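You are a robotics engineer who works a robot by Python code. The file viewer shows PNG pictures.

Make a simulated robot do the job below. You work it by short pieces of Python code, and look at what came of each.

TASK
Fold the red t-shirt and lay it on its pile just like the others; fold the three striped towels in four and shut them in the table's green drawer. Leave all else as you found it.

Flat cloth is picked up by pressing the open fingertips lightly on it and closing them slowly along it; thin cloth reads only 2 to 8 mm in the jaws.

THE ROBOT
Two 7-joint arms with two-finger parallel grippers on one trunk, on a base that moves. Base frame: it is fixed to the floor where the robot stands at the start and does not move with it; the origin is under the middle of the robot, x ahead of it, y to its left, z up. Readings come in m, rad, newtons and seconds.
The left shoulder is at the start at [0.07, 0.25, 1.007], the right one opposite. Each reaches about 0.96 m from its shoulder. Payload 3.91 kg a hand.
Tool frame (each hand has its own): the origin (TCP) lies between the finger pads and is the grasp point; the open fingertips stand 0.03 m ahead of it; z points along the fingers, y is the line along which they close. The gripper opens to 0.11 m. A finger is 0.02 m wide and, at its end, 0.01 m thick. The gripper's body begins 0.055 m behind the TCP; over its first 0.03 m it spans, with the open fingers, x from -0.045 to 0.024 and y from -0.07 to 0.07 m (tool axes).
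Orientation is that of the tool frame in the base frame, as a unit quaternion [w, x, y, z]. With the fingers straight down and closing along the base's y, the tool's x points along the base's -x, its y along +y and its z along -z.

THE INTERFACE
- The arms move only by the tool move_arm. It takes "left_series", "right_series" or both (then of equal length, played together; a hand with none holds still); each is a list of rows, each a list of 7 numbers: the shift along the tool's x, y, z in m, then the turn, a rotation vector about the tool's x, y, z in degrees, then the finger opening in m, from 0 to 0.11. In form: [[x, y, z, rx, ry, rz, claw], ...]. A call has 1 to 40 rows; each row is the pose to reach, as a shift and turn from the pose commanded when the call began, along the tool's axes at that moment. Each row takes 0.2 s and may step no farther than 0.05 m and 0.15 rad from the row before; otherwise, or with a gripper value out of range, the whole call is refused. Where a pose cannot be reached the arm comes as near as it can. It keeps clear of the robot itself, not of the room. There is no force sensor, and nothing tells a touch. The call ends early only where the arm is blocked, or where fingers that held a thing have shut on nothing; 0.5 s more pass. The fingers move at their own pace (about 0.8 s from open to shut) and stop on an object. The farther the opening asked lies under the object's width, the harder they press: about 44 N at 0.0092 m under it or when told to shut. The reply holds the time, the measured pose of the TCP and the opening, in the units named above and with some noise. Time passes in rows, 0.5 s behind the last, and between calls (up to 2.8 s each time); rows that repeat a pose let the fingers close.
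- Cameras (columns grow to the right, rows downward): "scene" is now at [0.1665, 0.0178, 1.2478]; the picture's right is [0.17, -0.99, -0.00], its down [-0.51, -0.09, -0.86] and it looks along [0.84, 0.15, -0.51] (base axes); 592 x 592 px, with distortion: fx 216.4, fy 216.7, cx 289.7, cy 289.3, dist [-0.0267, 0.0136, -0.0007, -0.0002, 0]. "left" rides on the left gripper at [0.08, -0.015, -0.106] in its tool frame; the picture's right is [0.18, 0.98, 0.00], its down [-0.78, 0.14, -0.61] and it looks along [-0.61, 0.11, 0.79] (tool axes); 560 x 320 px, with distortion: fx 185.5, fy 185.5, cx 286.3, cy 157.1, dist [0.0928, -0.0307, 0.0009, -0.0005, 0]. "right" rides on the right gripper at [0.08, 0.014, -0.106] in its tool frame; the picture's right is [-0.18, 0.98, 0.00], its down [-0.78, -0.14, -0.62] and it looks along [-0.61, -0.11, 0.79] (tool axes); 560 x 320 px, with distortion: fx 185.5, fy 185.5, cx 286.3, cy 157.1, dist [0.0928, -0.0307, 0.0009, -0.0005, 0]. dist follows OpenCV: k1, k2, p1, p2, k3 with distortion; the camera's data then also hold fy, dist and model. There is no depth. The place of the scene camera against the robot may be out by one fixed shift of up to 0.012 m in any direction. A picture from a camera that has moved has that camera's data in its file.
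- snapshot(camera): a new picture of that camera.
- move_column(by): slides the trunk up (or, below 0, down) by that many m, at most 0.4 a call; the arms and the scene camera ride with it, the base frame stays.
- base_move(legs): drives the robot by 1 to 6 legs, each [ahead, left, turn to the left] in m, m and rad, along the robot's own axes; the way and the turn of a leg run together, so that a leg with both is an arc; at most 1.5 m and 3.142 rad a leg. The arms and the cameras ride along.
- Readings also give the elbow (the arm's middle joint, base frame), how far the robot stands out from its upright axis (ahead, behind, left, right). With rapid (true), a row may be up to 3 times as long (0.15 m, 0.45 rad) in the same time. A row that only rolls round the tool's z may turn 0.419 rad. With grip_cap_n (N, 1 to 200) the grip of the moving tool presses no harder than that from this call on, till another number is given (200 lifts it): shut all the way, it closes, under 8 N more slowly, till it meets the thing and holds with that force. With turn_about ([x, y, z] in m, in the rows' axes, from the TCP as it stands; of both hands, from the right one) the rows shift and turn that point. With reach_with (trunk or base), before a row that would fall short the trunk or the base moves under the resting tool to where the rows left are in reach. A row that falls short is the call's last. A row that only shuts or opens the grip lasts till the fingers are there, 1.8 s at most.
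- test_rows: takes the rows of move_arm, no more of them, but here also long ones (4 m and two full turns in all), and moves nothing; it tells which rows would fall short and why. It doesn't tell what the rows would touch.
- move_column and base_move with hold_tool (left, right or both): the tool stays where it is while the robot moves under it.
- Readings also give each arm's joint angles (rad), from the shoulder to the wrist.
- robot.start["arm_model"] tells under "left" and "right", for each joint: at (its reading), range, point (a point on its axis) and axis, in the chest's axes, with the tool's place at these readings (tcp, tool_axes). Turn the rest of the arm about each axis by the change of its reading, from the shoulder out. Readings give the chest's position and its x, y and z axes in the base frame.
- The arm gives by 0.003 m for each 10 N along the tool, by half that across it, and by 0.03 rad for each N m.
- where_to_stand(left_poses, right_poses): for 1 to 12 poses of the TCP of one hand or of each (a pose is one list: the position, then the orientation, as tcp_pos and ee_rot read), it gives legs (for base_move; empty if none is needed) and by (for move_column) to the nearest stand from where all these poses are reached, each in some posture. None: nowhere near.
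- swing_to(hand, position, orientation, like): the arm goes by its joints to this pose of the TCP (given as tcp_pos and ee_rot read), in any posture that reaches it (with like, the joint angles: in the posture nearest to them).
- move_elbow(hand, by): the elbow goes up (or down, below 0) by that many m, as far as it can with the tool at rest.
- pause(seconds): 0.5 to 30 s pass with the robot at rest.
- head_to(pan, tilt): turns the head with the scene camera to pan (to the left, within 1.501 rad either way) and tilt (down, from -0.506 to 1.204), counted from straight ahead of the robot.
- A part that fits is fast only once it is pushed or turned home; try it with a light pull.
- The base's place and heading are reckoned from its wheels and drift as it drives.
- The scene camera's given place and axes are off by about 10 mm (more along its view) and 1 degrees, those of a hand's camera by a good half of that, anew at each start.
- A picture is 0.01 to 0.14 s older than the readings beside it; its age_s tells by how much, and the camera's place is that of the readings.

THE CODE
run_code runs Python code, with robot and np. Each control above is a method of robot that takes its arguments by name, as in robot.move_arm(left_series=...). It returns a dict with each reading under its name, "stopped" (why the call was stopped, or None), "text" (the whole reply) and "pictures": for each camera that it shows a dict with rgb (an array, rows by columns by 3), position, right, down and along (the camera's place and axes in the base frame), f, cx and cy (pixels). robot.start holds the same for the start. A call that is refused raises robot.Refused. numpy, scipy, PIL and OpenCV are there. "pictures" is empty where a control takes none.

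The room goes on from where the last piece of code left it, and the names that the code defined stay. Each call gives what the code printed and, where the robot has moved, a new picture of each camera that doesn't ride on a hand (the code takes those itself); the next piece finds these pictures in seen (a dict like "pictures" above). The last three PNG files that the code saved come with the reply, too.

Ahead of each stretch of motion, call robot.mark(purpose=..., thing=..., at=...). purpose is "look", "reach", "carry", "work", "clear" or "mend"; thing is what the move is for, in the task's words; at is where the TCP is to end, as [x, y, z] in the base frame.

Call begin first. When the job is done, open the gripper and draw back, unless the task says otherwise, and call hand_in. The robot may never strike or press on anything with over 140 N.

Request:
begin()

```text
The code runs in /workdir/runs/start0.
time_s: 0.0
left_tcp_pos: [0.4979, 0.0801, 0.9451]
left_ee_rot: [0.002, -0.004, 1.0, -0.002]
left_finger_gap: 0.11
left_joint angles: [1.789, 0.545, -1.477, 1.925, 1.813, -1.693, 1.412]
left_elbow: [0.4141, 0.4399, 1.0851]
right_tcp_pos: [0.5739, -0.4287, 0.9346]
right_ee_rot: [0.003, 0.002, 1.0, -0.003]
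right_finger_gap: 0.11
right_joint angles: [1.923, 1.129, -1.724, 1.686, 1.728, -1.716, 0.56]
right_elbow: [0.2481, -0.6029, 1.0701]
trunk travel left (down, up): [-0.442, 0.498]
robot x, y, heading: [-0.0003, 0.0016, -0.0]
stands out: [0.63, 0.29, 0.51, 0.68]
chest position: [0.0036, -0.001, 1.0066]
chest axes: [[1.0, 0.0, -0.0038], [0.0, 1.0, 0.0011], [0.0038, -0.0011, 1.0]]
head pan, tilt: [0.169, 0.538]
at 0 s; pictures: scene
```

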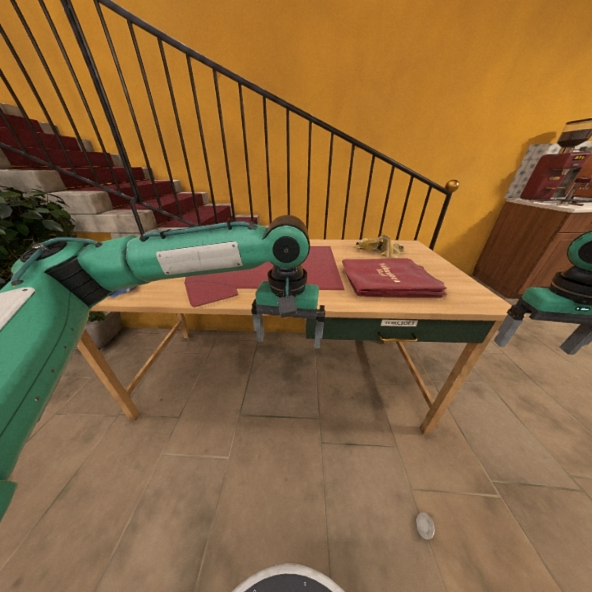

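```python
from PIL import Image
import cv2, json
print({k:v for k,v in robot.start.items() if k not in('pictures','text')})
def save(p,name,scale=2):
    im=Image.fromarray(p['rgb']); im=im.resize((im.width*scale,im.height*scale),Image.LANCZOS); im.save(name)
P={}
for c in ['scene','left','right']:
    r=robot.snapshot(camera=c); P[c]=r['pictures'][c]; save(P[c],c+'.png')
    print({k:v for k,v in P[c].items() if k!='rgb'})
```

```text
{'stopped': None, 'time_s': 0.0, 'left_tcp_pos': [0.4979, 0.0801, 0.9451], 'left_ee_rot': [0.002, -0.004, 1.0, -0.002], 'left_finger_gap': 0.11, 'left_joint angles': [1.789, 0.545, -1.477, 1.925, 1.813, -1.693, 1.412], 'left_elbow': [0.4141, 0.4399, 1.0851], 'right_tcp_pos': [0.5739, -0.4287, 0.9346], 'right_ee_rot': [0.003, 0.002, 1.0, -0.003], 'right_finger_gap': 0.11, 'right_joint angles': [1.923, 1.129, -1.724, 1.686, 1.728, -1.716, 0.56], 'right_elbow': [0.2481, -0.6029, 1.0701], 'trunk travel left (down, up)': [-0.442, 0.498], 'robot x, y, heading': [-0.0003, 0.0016, -0.0], 'stands out': [0.63, 0.29, 0.51, 0.68], 'chest position': [0.0036, -0.001, 1.0066], 'chest axes': [[1.0, 0.0, -0.0038], [0.0, 1.0, 0.0011], [0.0038, -0.0011, 1.0]], 'head pan, tilt': [0.169, 0.538], 'arm_model': {'left': {'at': [1.78861, 0.54437, -1.47585, 1.92457, 1.81357, -1.69332, 1.41127], 'range': [[-1.15192, 2.96706], [-0.40143, 2.56563], [-2.56563, 2.56563], [0.03491, 2.51327], [-2.86234, 2.86234], [-2.00713, 2.00713], [-3.00197, 3.00197]], 'point': [[0.0662, 0.1755, 0.0004], [0.0662, 0.2511, 0.0003], [0.1663, 0.3133, 0.0228], [0.4096, 0.4413, 0.0794], [0.448, 0.3293, 0.0996], [0.489, 0.0832, 0.1321], [0.4896, 0.0829, 0.0771]], 'axis': [[0.0, -1.0, 0.0011], [-0.2198, 0.001, 0.9756], [-0.8345, -0.5181, -0.1874], [0.2667, -0.0822, -0.9603], [-0.1632, 0.9781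, -0.129], [-0.9861, -0.1657, -0.0094], [-0.0104, 0.0052, 0.9999]], 'slides': [False, False, False, False, False, False, False], 'tcp': [0.491, 0.0822, -0.0579], 'tool_axes': [[-0.9999, -0.007, -0.0104], [-0.0069, 1.0, -0.0053], [0.0104, -0.0052, -0.9999]]}, 'right': {'at': [1.9237, 1.12923, -1.72421, 1.68651, 1.7277, -1.71566, 0.5599], 'range': [[-1.15192, 2.96706], [-0.40143, 2.56563], [-2.56563, 2.56563], [0.03491, 2.51327], [-2.86234, 2.86234], [-2.00713, 2.00713], [-3.00197, 3.00197]], 'point': [[0.0662, -0.1733, 0.0008], [0.0662, -0.2489, 0.0009], [0.1143, -0.3574, 0.0189], [0.2442, -0.602, 0.0643], [0.3535, -0.5569, 0.0854], [0.5644, -0.4251, 0.1232], [0.5651, -0.4256, 0.0682]], 'axis': [[0.0, -1.0, 0.0011], [0.3492, -0.001, -0.937], [0.4005, -0.9039, 0.1502], [-0.2157, 0.0663, 0.9742], [0.8383, 0.5241, 0.1499], [0.5282, -0.849, 0.0143], [0.0124, -0.0092, -0.9999]], 'slides': [False, False, False, False, False, False, False], 'tcp': [0.5668, -0.4268, -0.0668], 'tool_axes': [[-0.9999, 0.0032, -0.0124], [0.0033, 1.0, -0.0091], [0.0124, -0.0092, -0.9999]]}}}
{'position': array([0.1665, 0.0178, 1.2478]), 'right': array([ 0.1689, -0.9856, -0.0017]), 'down': array([-0.5074, -0.0855, -0.8574]), 'along': array([ 0.845 ,  0.1457, -0.5146]), 'f': 216.4, 'cx': 289.7, 'cy': 289.3, 'fy': 216.7, 'dist': array([-0.0267,  0.0136, -0.0007, -0.0002,  0.    ]), 'model': 'radial', 'age_s': 0.044}
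{'position': array([0.4185, 0.0655, 1.0496]), 'right': array([-0.183 ,  0.9831, -0.0036]), 'down': array([0.7728, 0.1461, 0.6176]), 'along': array([ 0.6077,  0.1102, -0.7864]), 'f': 185.5, 'cx': 286.3, 'cy': 157.1, 'fy': 185.5, 'dist': array([ 0.0928, -0.0307,  0.0009, -0.0005,  0.    ]), 'model': 'radial', 'age_s': 0.034}
{'position': array([ 0.4925, -0.4132,  1.0393]), 'right': array([ 0.1834,  0.983 , -0.0058]), 'down': array([ 0.7715, -0.1402,  0.6206]), 'along': array([ 0.6093, -0.1182, -0.7841]), 'f': 185.5, 'cx': 286.3, 'cy': 157.1, 'fy': 185.5, 'dist': array([ 0.0928, -0.0307,  0.0009, -0.0005,  0.    ]), 'model': 'radial', 'age_s': 0.031}
at 0 s; pictures: scene.png, left.png, right.png
```

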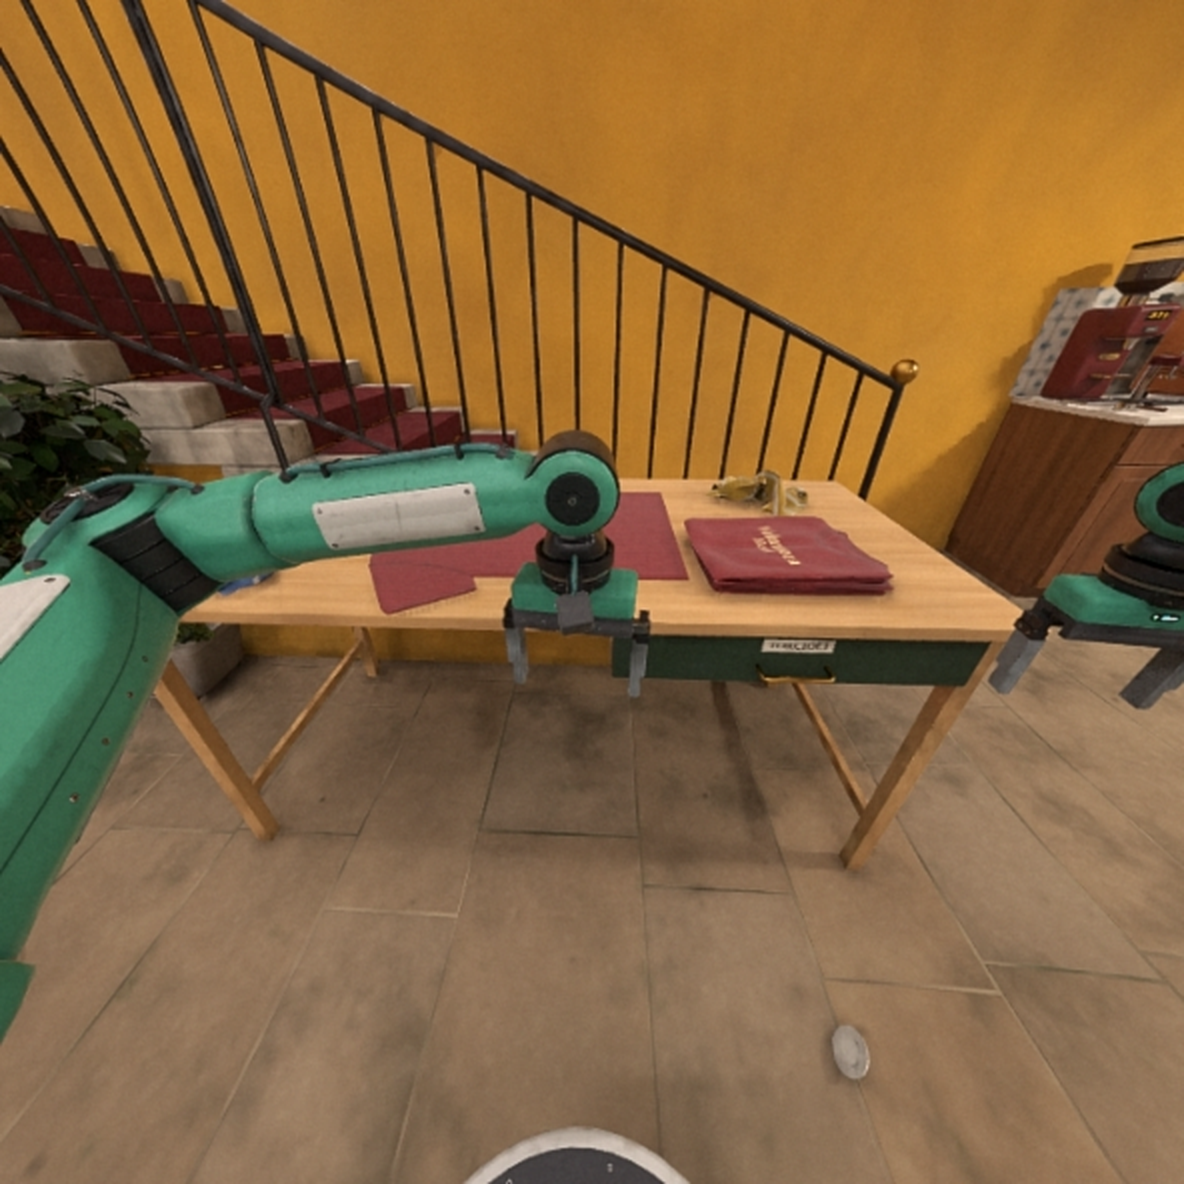

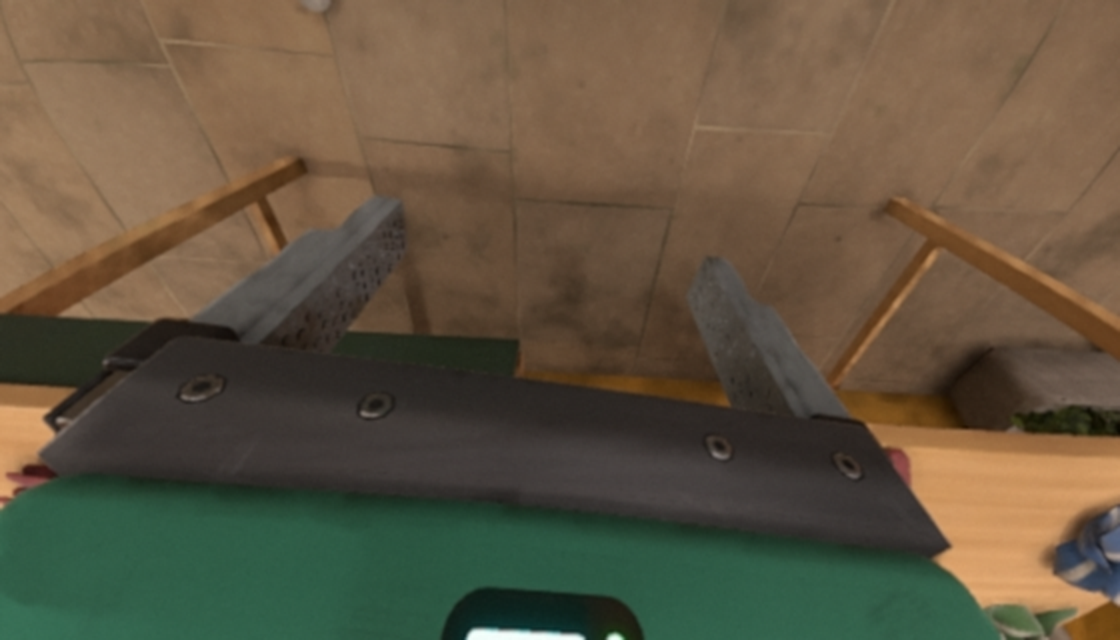

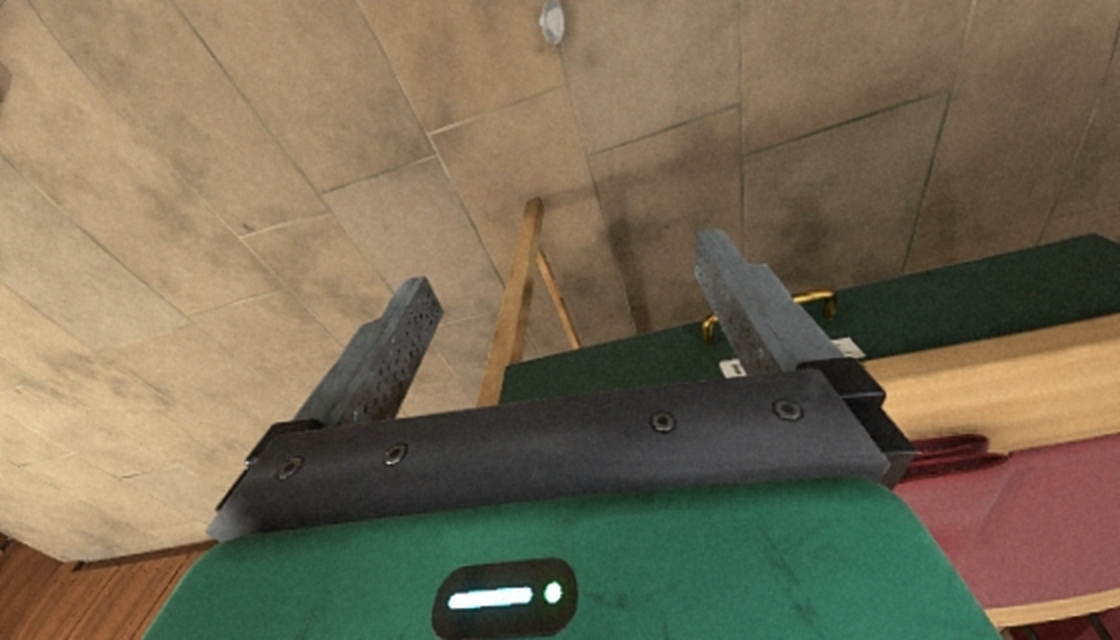

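```python
from scipy.spatial.transform import Rotation as Rot, Slerp
def K_of(p): return np.array([[p['f'],0,p['cx']],[0,p.get('fy',p['f']),p['cy']],[0,0,1.]])
def Rc(p): return np.array([p['right'],p['down'],p['along']]).T
def ray(p,uv):
    uv=np.array(uv,float).reshape(-1,1,2)
    n=cv2.undistortPointsIter(uv,K_of(p),np.array(p['dist'],float),None,None,(cv2.TERM_CRITERIA_COUNT|cv2.TERM_CRITERIA_EPS,50,1e-9)).reshape(-1,2)
    d=np.c_[n,np.ones(len(n))]@Rc(p).T
    return d/np.linalg.norm(d,axis=1,keepdims=True)
def onz(p,uv,z):
    d=ray(p,uv); o=np.array(p['position']); t=(z-o[2])/d[:,2]
    return o+d*t[:,None]
def proj(p,X):
    X=np.array(X,float).reshape(-1,3); c=(X-np.array(p['position']))@Rc(p)
    x=c[:,0]/c[:,2]; y=c[:,1]/c[:,2]; r2=x*x+y*y; k1,k2,p1,p2,k3=p['dist']
    s=1+k1*r2+k2*r2*r2+k3*r2**3
    xd=x*s+2*p1*x*y+p2*(r2+2*x*x); yd=y*s+p1*(r2+2*y*y)+2*p2*x*y
    uv=np.c_[xd*p['f']+p['cx'],yd*p.get('fy',p['f'])+p['cy']]
    uv[(c[:,2]<=0.01)|(r2>4.5)]=-1000
    return uv
def tri(obs):
    A=np.zeros((3,3));b=np.zeros(3)
    for p,uv in obs:
        d=ray(p,uv)[0];M=np.eye(3)-np.outer(d,d);A+=M;b+=M@np.array(p['position'])
    X=np.linalg.solve(A,b)
    return X,[np.round(proj(p,X)[0]-np.array(uv),1) for p,uv in obs]
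def crop(p,box,name,scale=5):
    im=Image.fromarray(p['rgb']).crop(box); im=im.resize((im.width*scale,im.height*scale),Image.BICUBIC); im.save(name)
np.set_printoptions(precision=4,suppress=True)
s=P['scene']
print(onz(s,[(426,433),(133,420),(186,338),(425,525)],0))
for z in (0.7,0.75,0.8): print(z,onz(s,[(511,305),(508,315),(417,241),(90,307),(300,309)],z))
crop(s,(320,220,530,360),'a.png',6)
crop(s,(70,220,350,360),'b.png',5)
```

```text
[[ 0.8645 -0.6007  0.    ]
 [ 0.6598  0.9994  0.    ]
 [ 1.3098  1.0784  0.    ]
 [ 0.5035 -0.4706  0.    ]]
0.7 [[ 1.0944 -0.8158  0.7   ]
 [ 1.0114 -0.7533  0.7   ]
 [ 1.9621 -0.6941  0.7   ]
 [ 0.7709  1.0109  0.7   ]
 [ 0.9123  0.1019  0.7   ]]
0.75 [[ 1.0097 -0.7397  0.75  ]
 [ 0.9343 -0.6829  0.75  ]
 [ 1.7982 -0.6291  0.75  ]
 [ 0.7157  0.9203  0.75  ]
 [ 0.8442  0.0942  0.75  ]]
0.8 [[ 0.925  -0.6636  0.8   ]
 [ 0.8572 -0.6125  0.8   ]
 [ 1.6343 -0.5642  0.8   ]
 [ 0.6606  0.8296  0.8   ]
 [ 0.7762  0.0865  0.8   ]]
at 0 s; pictures: a.png, b.png
```

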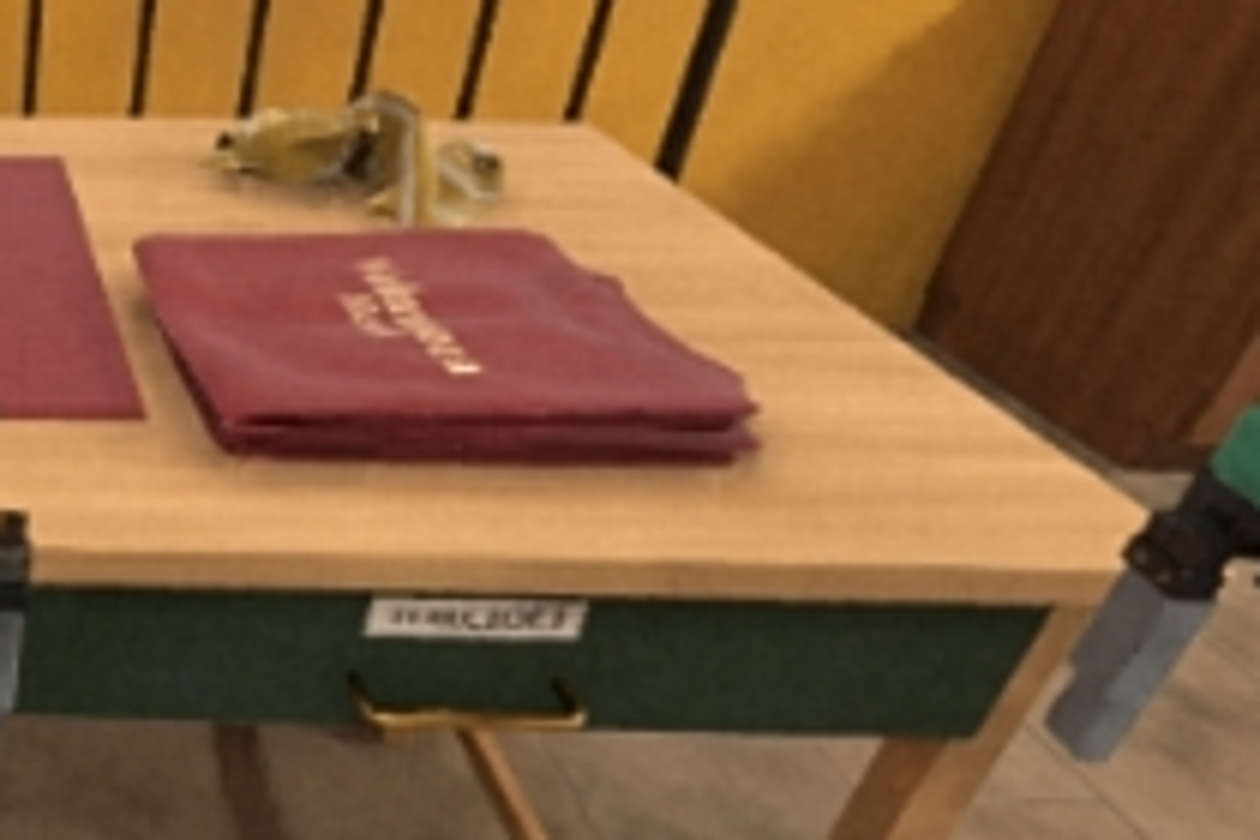

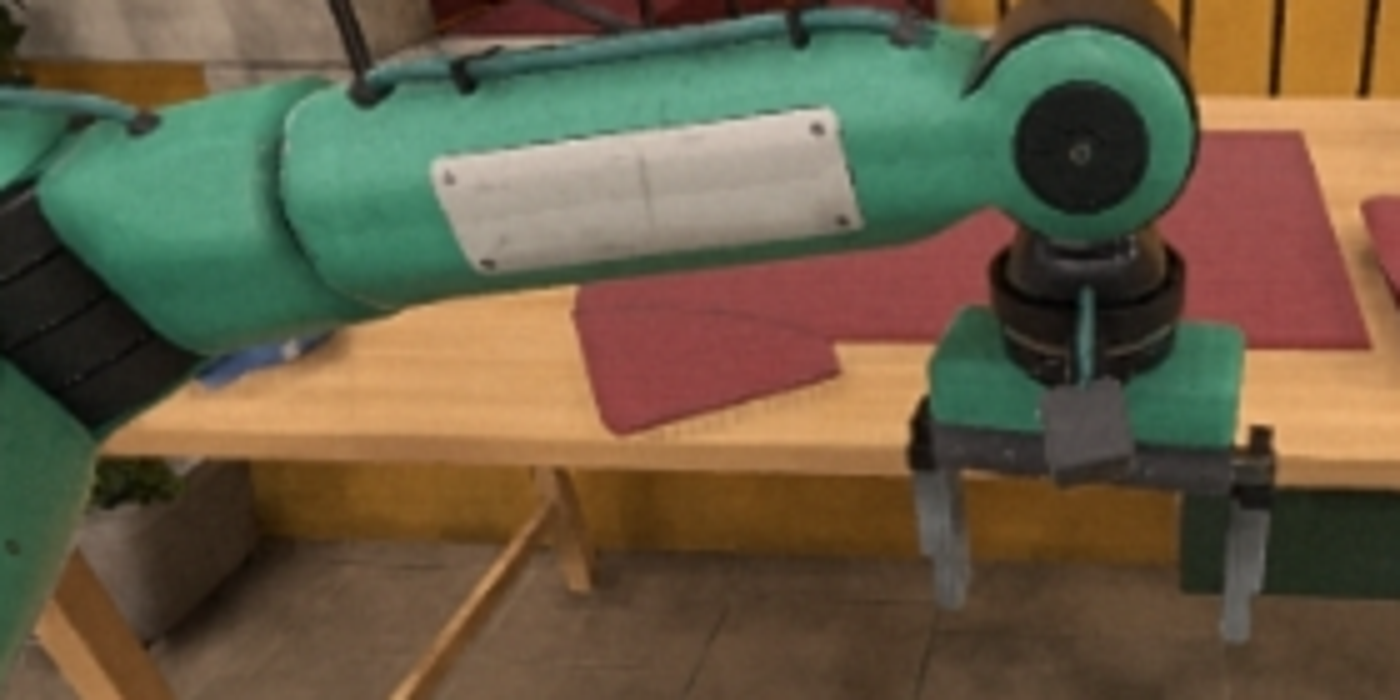

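```python
def q2R(q): return Rot.from_quat([q[1],q[2],q[3],q[0]])
def R2q(R):
    q=R.as_quat(); return [q[3],q[0],q[1],q[2]]
R0=Rot.from_matrix(np.array([[-1,0,0],[0,1,0],[0,0,-1.]]))
CMD={}; LAST={}
def sync(r,hands=('left','right'),gap=False):
    LAST.update({k:v for k,v in r.items() if k not in('pictures',)})
    for h in hands:
        g=CMD[h][2] if h in CMD and not gap else r[h+'_finger_gap']
        CMD[h]=(np.array(r[h+'_tcp_pos']),q2R(r[h+'_ee_rot']),g)
sync(robot.start,gap=True)
def show(r=None):
    r=r or LAST
    for h in('left','right'):
        print(h,np.array(r[h+'_tcp_pos']),'cmd',CMD[h][0],'gap',r[h+'_finger_gap'],'roterr %.1f'%np.degrees((CMD[h][1].inv()*q2R(r[h+'_ee_rot'])).magnitude()),'elbow',r[h+'_elbow'],'q',r[h+'_joint angles'])
    print('t',r['time_s'],'base',r['robot x, y, heading'],'chest',r['chest position'],'stopped',r['stopped'])
def line(a,b,step=0.04,astep=0.13,n=None):
    d=np.linalg.norm(b[0]-a[0]); an=(a[1].inv()*b[1]).magnitude()
    n=n or max(1,int(np.ceil(max(d/step,an/astep)-1e-9)))
    rv=(a[1].inv()*b[1]).as_rotvec()
    return [(a[0]+(b[0]-a[0])*t,a[1]*Rot.from_rotvec(rv*t),a[2]+(b[2]-a[2])*t) for t in np.arange(1,n+1)/n]
def rows_of(h,seq,base=None):
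    p0,r0,_=base or CMD[h]
    return [[float(x) for x in (*r0.inv().apply(np.array(p)-p0),*np.degrees((r0.inv()*R).as_rotvec()),min(0.11,max(0,g)))] for p,R,g in seq]
def play(L=None,R=None,quiet=False,**kw):
    S={h:list(s) for h,s in(('left',L),('right',R)) if s}
    n=max(len(s) for s in S.values())
    for h in S: S[h]+= [S[h][-1]]*(n-len(S[h]))
    nch=int(np.ceil(n/40)); sz=int(np.ceil(n/nch))
    for i in range(0,n,sz):
        r=robot.move_arm(**{h+'_series':rows_of(h,S[h][i:i+sz]) for h in S},**kw)
        for h in S:
            e=S[h][i:i+sz][-1]; CMD[h]=(np.array(e[0],float),e[1],e[2])
        LAST.update({k:v for k,v in r.items() if k!='pictures'})
        if r['stopped'] or 'short' in r['text']:
            print('!!',r['text']); sync(r,tuple(S)); break
    if not quiet: show(r)
    return r
def down(yaw=0): return Rot.from_euler('z',yaw)*R0
robot.mark(purpose='look',thing='table with t-shirt and towels',at=[0.42,0.50,1.28])
r=play(L=line(CMD['left'],(np.array([0.42,0.50,0.95]),down(0),0.11),0.048))
print(r['text'])
r=robot.move_column(by=0.33); sync(r); show()
```

```text
left [0.4204 0.5015 0.9497] cmd [0.42 0.5  0.95] gap 0.11 roterr 0.3 elbow [0.1013, 0.649, 1.0159] q [1.726, 1.539, -1.353, 2.005, 1.735, -1.904, 0.49]
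right [ 0.5739 -0.4279  0.9343] cmd [ 0.5739 -0.4287  0.9346] gap 0.11 roterr 0.1 elbow [0.249, -0.6031, 1.0692] q [1.922, 1.127, -1.724, 1.682, 1.728, -1.716, 0.559]
t 2.5 base [-0.0003, 0.0016, -0.0] chest [0.003, 0.0002, 1.0066] stopped None
time_s: 2.5
left_tcp_pos: [0.4204, 0.5015, 0.9497]
left_ee_rot: [0.0, 0.002, 1.0, 0.002]
left_finger_gap: 0.11
left_joint angles: [1.726, 1.539, -1.353, 2.005, 1.735, -1.904, 0.49]
left_elbow: [0.1013, 0.649, 1.0159]
right_tcp_pos: [0.5739, -0.4279, 0.9343]
right_ee_rot: [0.002, 0.002, 1.0, -0.003]
right_finger_gap: 0.11
right_joint angles: [1.922, 1.127, -1.724, 1.682, 1.728, -1.716, 0.559]
right_elbow: [0.249, -0.6031, 1.0692]
left joints allow a turn about the tool's z of: [3.491, -2.443]
trunk travel left (down, up): [-0.442, 0.498]
robot x, y, heading: [-0.0003, 0.0016, -0.0]
stands out: [0.63, 0.29, 0.72, 0.68]
chest position: [0.003, 0.0002, 1.0066]
chest axes: [[1.0, 0.0, -0.003], [0.0, 1.0, 0.0], [0.003, 0.0, 1.0]]
head pan, tilt: [0.169, 0.538]
left [0.4211 0.5014 1.2789] cmd [0.4211 0.5014 1.2789] gap 0.11 roterr 0.0 elbow [0.1011, 0.6489, 1.3467] q [1.759, 1.539, -1.388, 2.007, 1.737, -1.901, 0.492]
right [ 0.5746 -0.427   1.2644] cmd [ 0.5746 -0.427   1.2644] gap 0.11 roterr 0.0 elbow [0.2492, -0.6031, 1.3991] q [1.923, 1.127, -1.726, 1.684, 1.73, -1.714, 0.56]
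t 7.0 base [-0.0003, 0.0016, -0.0] chest [0.0038, 0.0006, 1.3369] stopped None
at 7 s; pictures: scene
```

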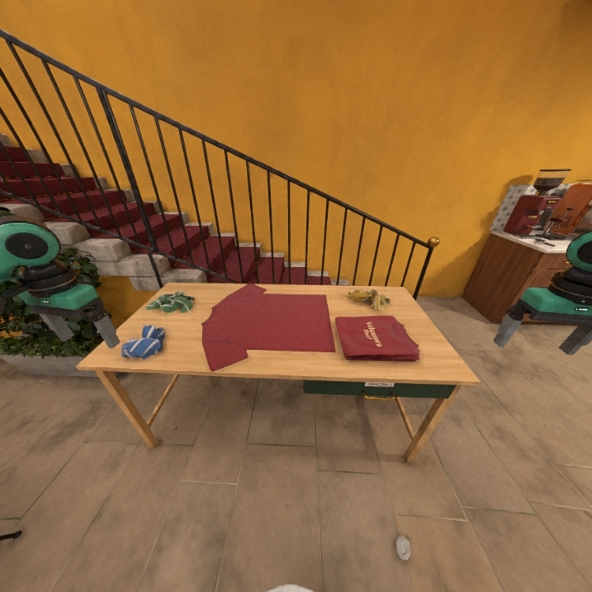

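```python
s2=seen['scene']; print({k:v for k,v in s2.items() if k!='rgb'})
crop(s2,(60,265,290,400),'a.png',6); crop(s2,(270,265,500,420),'b.png',6)
print(tri([(s,(417.5,240.5)),(s2,(403,287))]))
print(tri([(s,(344,289.5)),(s2,(335.5,352))]))
print(tri([(s,(330.5,246)),(s2,(326,294.5))]))
print(tri([(s,(194,307)),(s2,(211.5,371.5))]))
print(tri([(s,(426,433)),(s2,(408,462))]))
print(tri([(s,(425,525)),(s2,(403,547))]))
```

```text
{'position': array([0.1665, 0.0196, 1.5779]), 'right': array([ 0.1689, -0.9856, -0.0002]), 'down': array([-0.5068, -0.0866, -0.8577]), 'along': array([ 0.8454,  0.145 , -0.5141]), 'f': 216.4, 'cx': 289.7, 'cy': 289.3, 'fy': 216.7, 'dist': array([-0.0267,  0.0136, -0.0007, -0.0002,  0.    ]), 'model': 'radial', 'age_s': 0.021}
(array([ 1.5705, -0.5397,  0.8229]), [array([-0.2, -0. ]), array([0.2, 0. ])])
(array([ 0.8873, -0.0668,  0.8285]), [array([0.4, 0.1]), array([-0.4, -0.1])])
(array([ 1.3902, -0.0119,  0.8184]), [array([0.1, 0. ]), array([-0.1, -0. ])])
(array([0.6998, 0.4423, 0.819 ]), [array([-0.5,  0.1]), array([ 0.4, -0.2])])
(array([ 0.8358, -0.5764,  0.0503]), [array([0.2, 0.1]), array([-0.2, -0.2])])
(array([ 0.4973, -0.4637,  0.0194]), [array([0.3, 0.4]), array([-0.2, -0.4])])
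at 7 s; pictures: a.png, b.png
```

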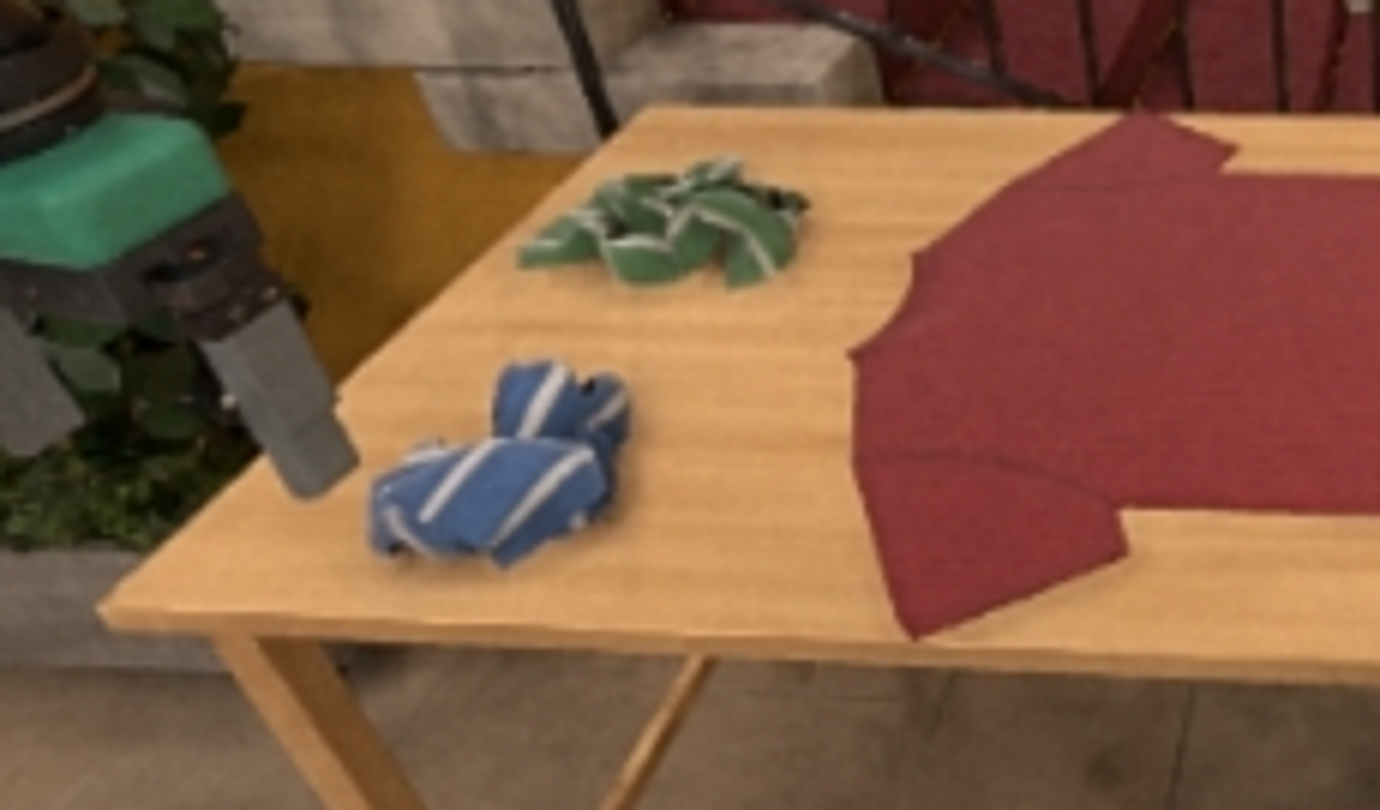

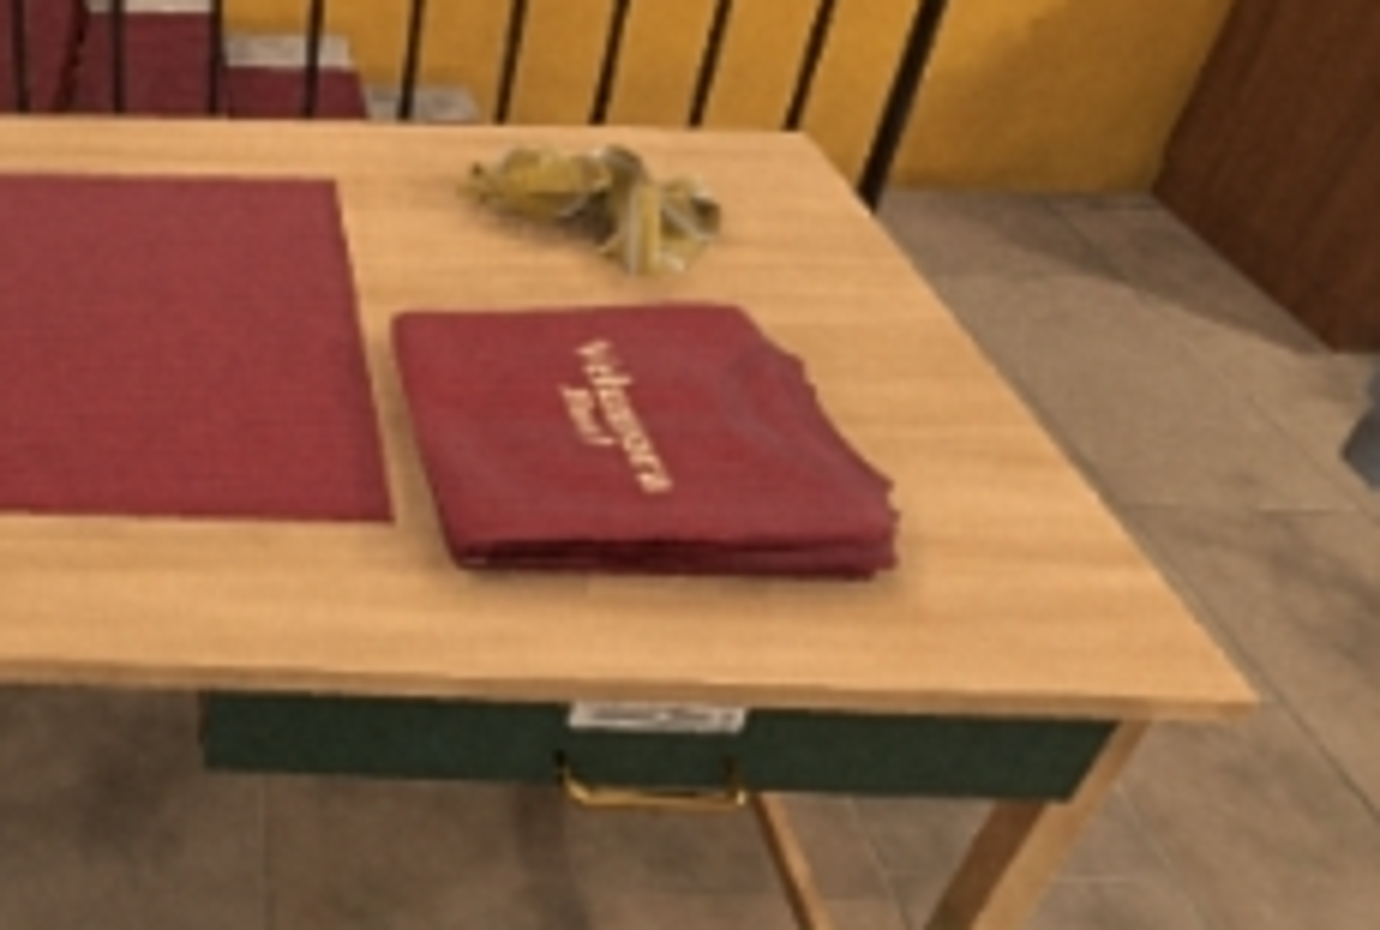

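```python
ZT=0.82
pts=dict(fl=(77,366),fr=(479,381),br=(403.5,287),bl=(168,282.5),hem_n=(335.5,352),hem_f=(326,295),sl_n=(212.5,371.5),sl_n2=(248,357),pit_n=(246.5,350),sl_f=(249.5,284),sl_f2=(266.5,289.5),pit_f=(263.5,293.5),col_n=(201.5,324),col_f=(212.5,307.5),sh_n=(202.5,341))
for k,v in pts.items(): print(k,onz(s2,v,ZT)[0])
```

```text
fl [0.6229 1.0291 0.82  ]
fr [ 0.8338 -0.6386  0.82  ]
br [ 1.5769 -0.5443  0.82  ]
bl [1.3579 1.1178 0.82  ]
hem_n [ 0.8953 -0.0693  0.82  ]
hem_f [ 1.3814 -0.0125  0.82  ]
sl_n [0.6987 0.439  0.82  ]
sl_n2 [0.7992 0.3181 0.82  ]
pit_n [0.838  0.3388 0.82  ]
sl_f [1.4367 0.5274 0.82  ]
sl_f2 [1.3836 0.3885 0.82  ]
pit_f [1.3305 0.3947 0.82  ]
col_n [0.9738 0.6409 0.82  ]
col_f [1.1258 0.6535 0.82  ]
sh_n [0.8564 0.5707 0.82  ]
at 7 s; pictures: none, as the robot has not moved
```

```python
TH=0.126; O=np.array([0.7283,0.195])
def T(u,v,z=0.): 
    c,s_=np.cos(TH),np.sin(TH); return np.array([O[0]+c*u-s_*v,O[1]+s_*u+c*v,z])
def UV(X):
    X=np.array(X,float); c,s_=np.cos(TH),np.sin(TH); d=X[...,:2]-O
    return np.stack([c*d[...,0]+s_*d[...,1],-s_*d[...,0]+c*d[...,1],X[...,2]],-1)
def leg_to(x,y,h):
    x0,y0,h0=LAST['robot x, y, heading']; dh=h-h0; a=h0+dh/2; k=np.sinc(dh/2/np.pi)
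    dx,dy=x-x0,y-y0
    return [float((np.cos(a)*dx+np.sin(a)*dy)/k),float((-np.sin(a)*dx+np.cos(a)*dy)/k),float(dh)]
def goto(u,v,dh=0,**kw):
    p=T(u,v); r=robot.base_move(legs=[leg_to(p[0],p[1],TH+dh)],**kw); sync(r); 
    if r['stopped']: print(r['text'])
    print('base uv',UV([*r['robot x, y, heading'][:2],0]),r['robot x, y, heading'][2]-TH); return r
def top(p,name,z=None,box=(-0.15,0.85,-0.9,0.9),res=800,grid=0.1,marks=()):
    z=ZT if z is None else z
    u0,u1,v0,v1=box; H=int((u1-u0)*res); W=int((v1-v0)*res)
    vv,uu=np.meshgrid(v1-(np.arange(W)+.5)/res,u1-(np.arange(H)+.5)/res)
    c,s_=np.cos(TH),np.sin(TH)
    X=np.stack([O[0]+c*uu-s_*vv,O[1]+s_*uu+c*vv,np.full_like(uu,z)],-1)
    m=proj(p,X).reshape(H,W,2).astype(np.float32)
    im=cv2.remap(np.ascontiguousarray(p['rgb']),m[...,0],m[...,1],cv2.INTER_CUBIC)
    raw=im.copy()
    if grid:
        ov=im.copy()
        for u in np.arange(np.ceil(u0/grid)*grid,u1,grid):
            y=int((u1-u)*res); cv2.line(ov,(0,y),(W,y),(255,255,255),1); cv2.putText(im,'%.2f'%u,(2,y-2),0,0.45,(0,255,255),1); cv2.putText(ov,'%.2f'%u,(2,y-2),0,0.45,(0,255,255),1)
        for v in np.arange(np.ceil(v0/grid)*grid,v1,grid):
            x=int((v1-v)*res); cv2.line(ov,(x,0),(x,H),(255,255,255),1); cv2.putText(im,'%.2f'%v,(x+2,12),0,0.45,(0,255,255),1); cv2.putText(ov,'%.2f'%v,(x+2,12),0,0.45,(0,255,255),1)
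        im=cv2.addWeighted(im,0.75,ov,0.25,0)
    for mk in marks: cv2.circle(im,(int((v1-mk[1])*res),int((u1-mk[0])*res)),5,(0,255,0),1)
    if name: Image.fromarray(im).save(name)
    return raw
robot.mark(purpose='reach',thing='red t-shirt',at=T(0.09,0.56,1.28).tolist())
goto(-0.34,0.06)
r=robot.head_to(pan=0,tilt=1.0); sync(r); show()
s3=robot.snapshot(camera='scene')['pictures']['scene']; print({k:v for k,v in s3.items() if k!='rgb'})
top(s3,'a.png'); save(s3,'b.png')
```

```text
base uv [-0.3348  0.0626  0.    ] 0.0010000000000000009
left [0.7412 0.7649 1.2796] cmd [0.7412 0.7649 1.2796] gap 0.11 roterr 0.0 elbow [0.4049, 0.8701, 1.3471] q [1.759, 1.539, -1.388, 2.007, 1.737, -1.902, 0.492]
right [ 1.0122 -0.1368  1.2649] cmd [ 1.0122 -0.1368  1.2649] gap 0.11 roterr 0.0 elbow [0.712, -0.3531, 1.4001] q [1.923, 1.129, -1.726, 1.684, 1.73, -1.716, 0.559]
t 11.5 base [0.3883, 0.2149, 0.127] chest [0.3917, 0.2145, 1.3368] stopped None
{'position': array([0.5255, 0.2319, 1.5314]), 'right': array([ 0.1297, -0.9915,  0.0002]), 'down': array([-0.8364, -0.1096, -0.5371]), 'along': array([ 0.5326,  0.0695, -0.8435]), 'f': 216.4, 'cx': 289.7, 'cy': 289.3, 'fy': 216.7, 'dist': array([-0.0267,  0.0136, -0.0007, -0.0002,  0.    ]), 'model': 'radial', 'age_s': 0.035}
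at 12 s; pictures: scene, a.png, b.png
```

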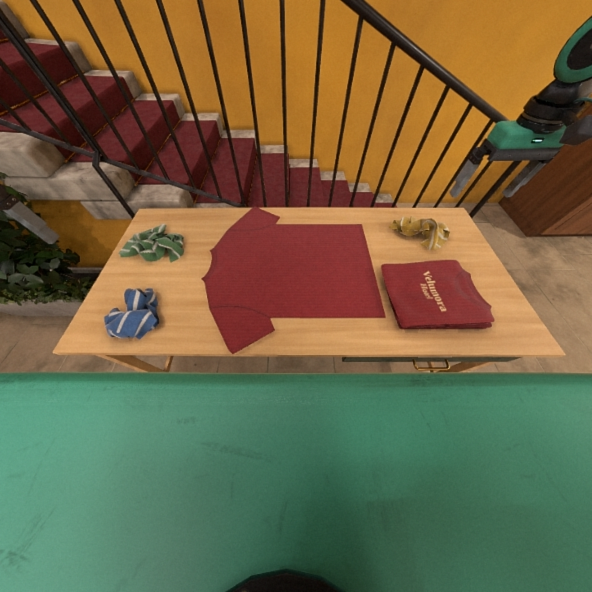

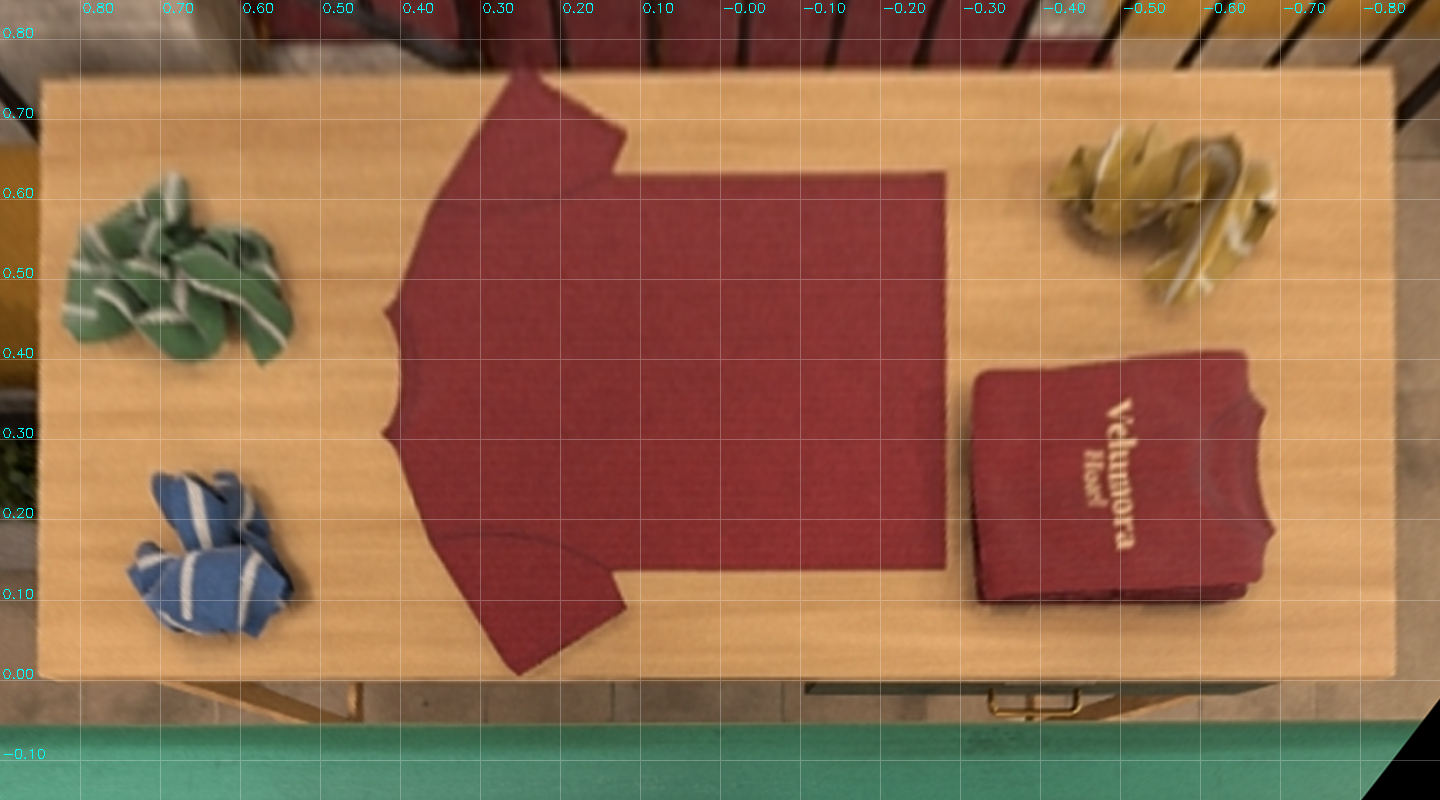

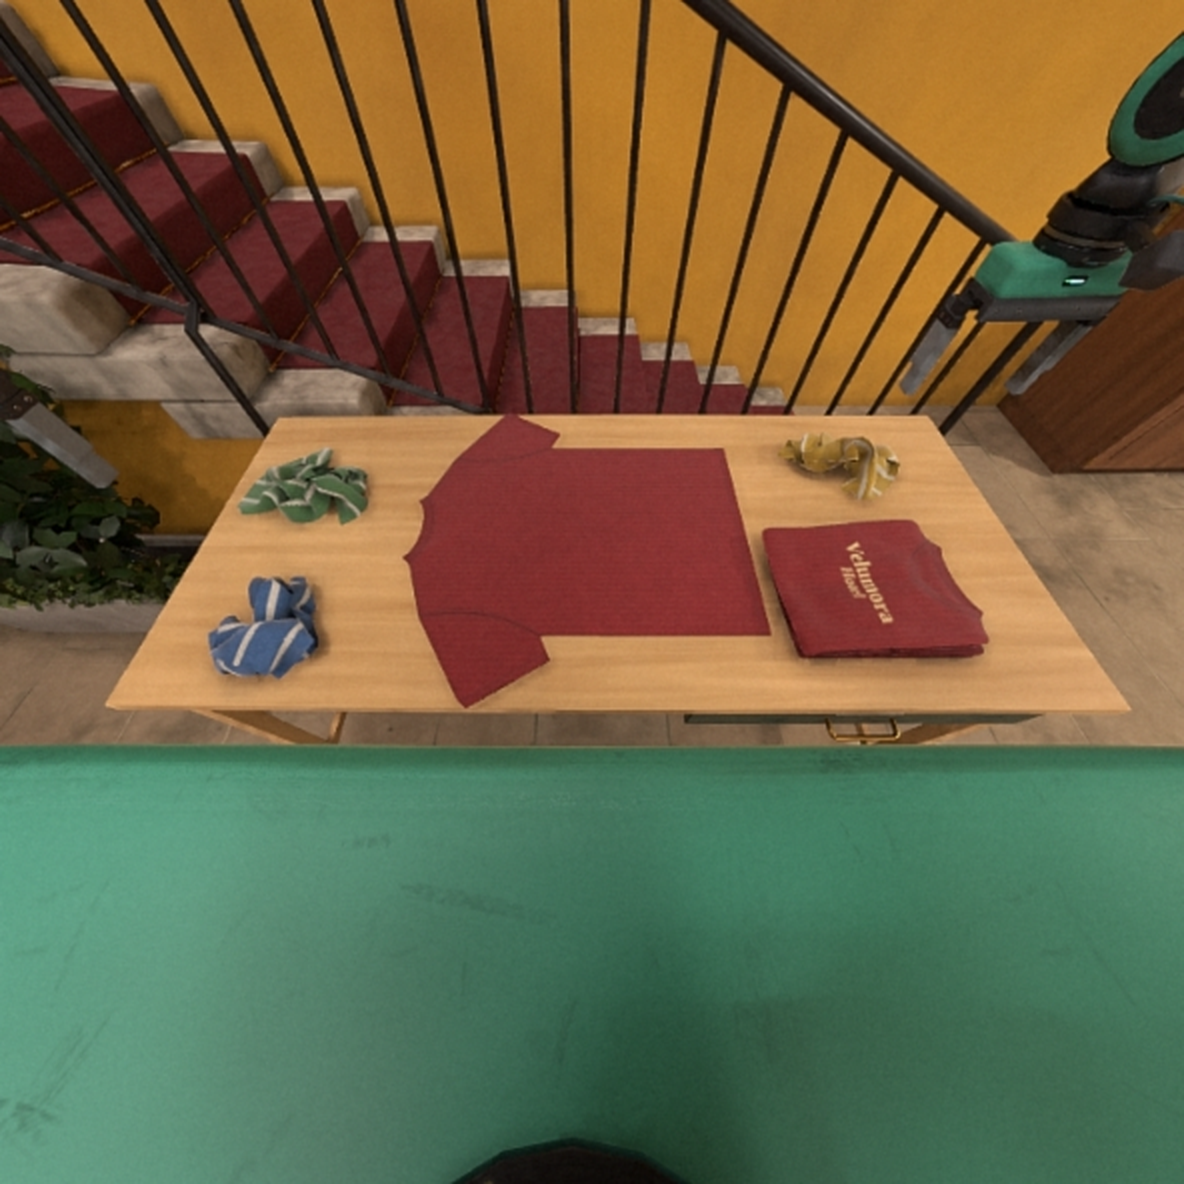

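```python
def snap(c='scene',n=4):
    ps=[robot.snapshot(camera=c)['pictures'][c] for _ in range(n)]
    p=dict(ps[-1]); p['rgb']=np.mean([q['rgb'].astype(float) for q in ps],0).round().astype(np.uint8)
    for k in('position','right','down','along'): p[k]=np.mean([q[k] for q in ps],0)
    return p
s3=snap()
def cropg(p,box,name,scale=8,gamma=0.7,tick=10):
    a=p['rgb'][box[1]:box[3],box[0]:box[2]].astype(float)/255
    a=(a**gamma*255).astype(np.uint8)
    im=cv2.resize(a,None,fx=scale,fy=scale,interpolation=cv2.INTER_CUBIC)
    if tick:
        for x in range(-(-box[0]//tick)*tick,box[2],tick):
            X=int((x-box[0]+.5)*scale); cv2.line(im,(X,0),(X,8),(0,255,255),1); cv2.putText(im,str(x),(X-12,20),0,0.4,(0,255,255),1)
        for y in range(-(-box[1]//tick)*tick,box[3],tick):
            Y=int((y-box[1]+.5)*scale); cv2.line(im,(0,Y),(8,Y),(0,255,255),1); cv2.putText(im,str(y),(10,Y+4),0,0.4,(0,255,255),1)
    Image.fromarray(im).save(name)
cropg(s3,(370,248,510,340),'a.png',10)
cropg(s,(332,248,456,304),'b.png',11)
cropg(s2,(325,305,430,372),'c.png',12)
```

```text
at 12 s; pictures: a.png, b.png, c.png
```

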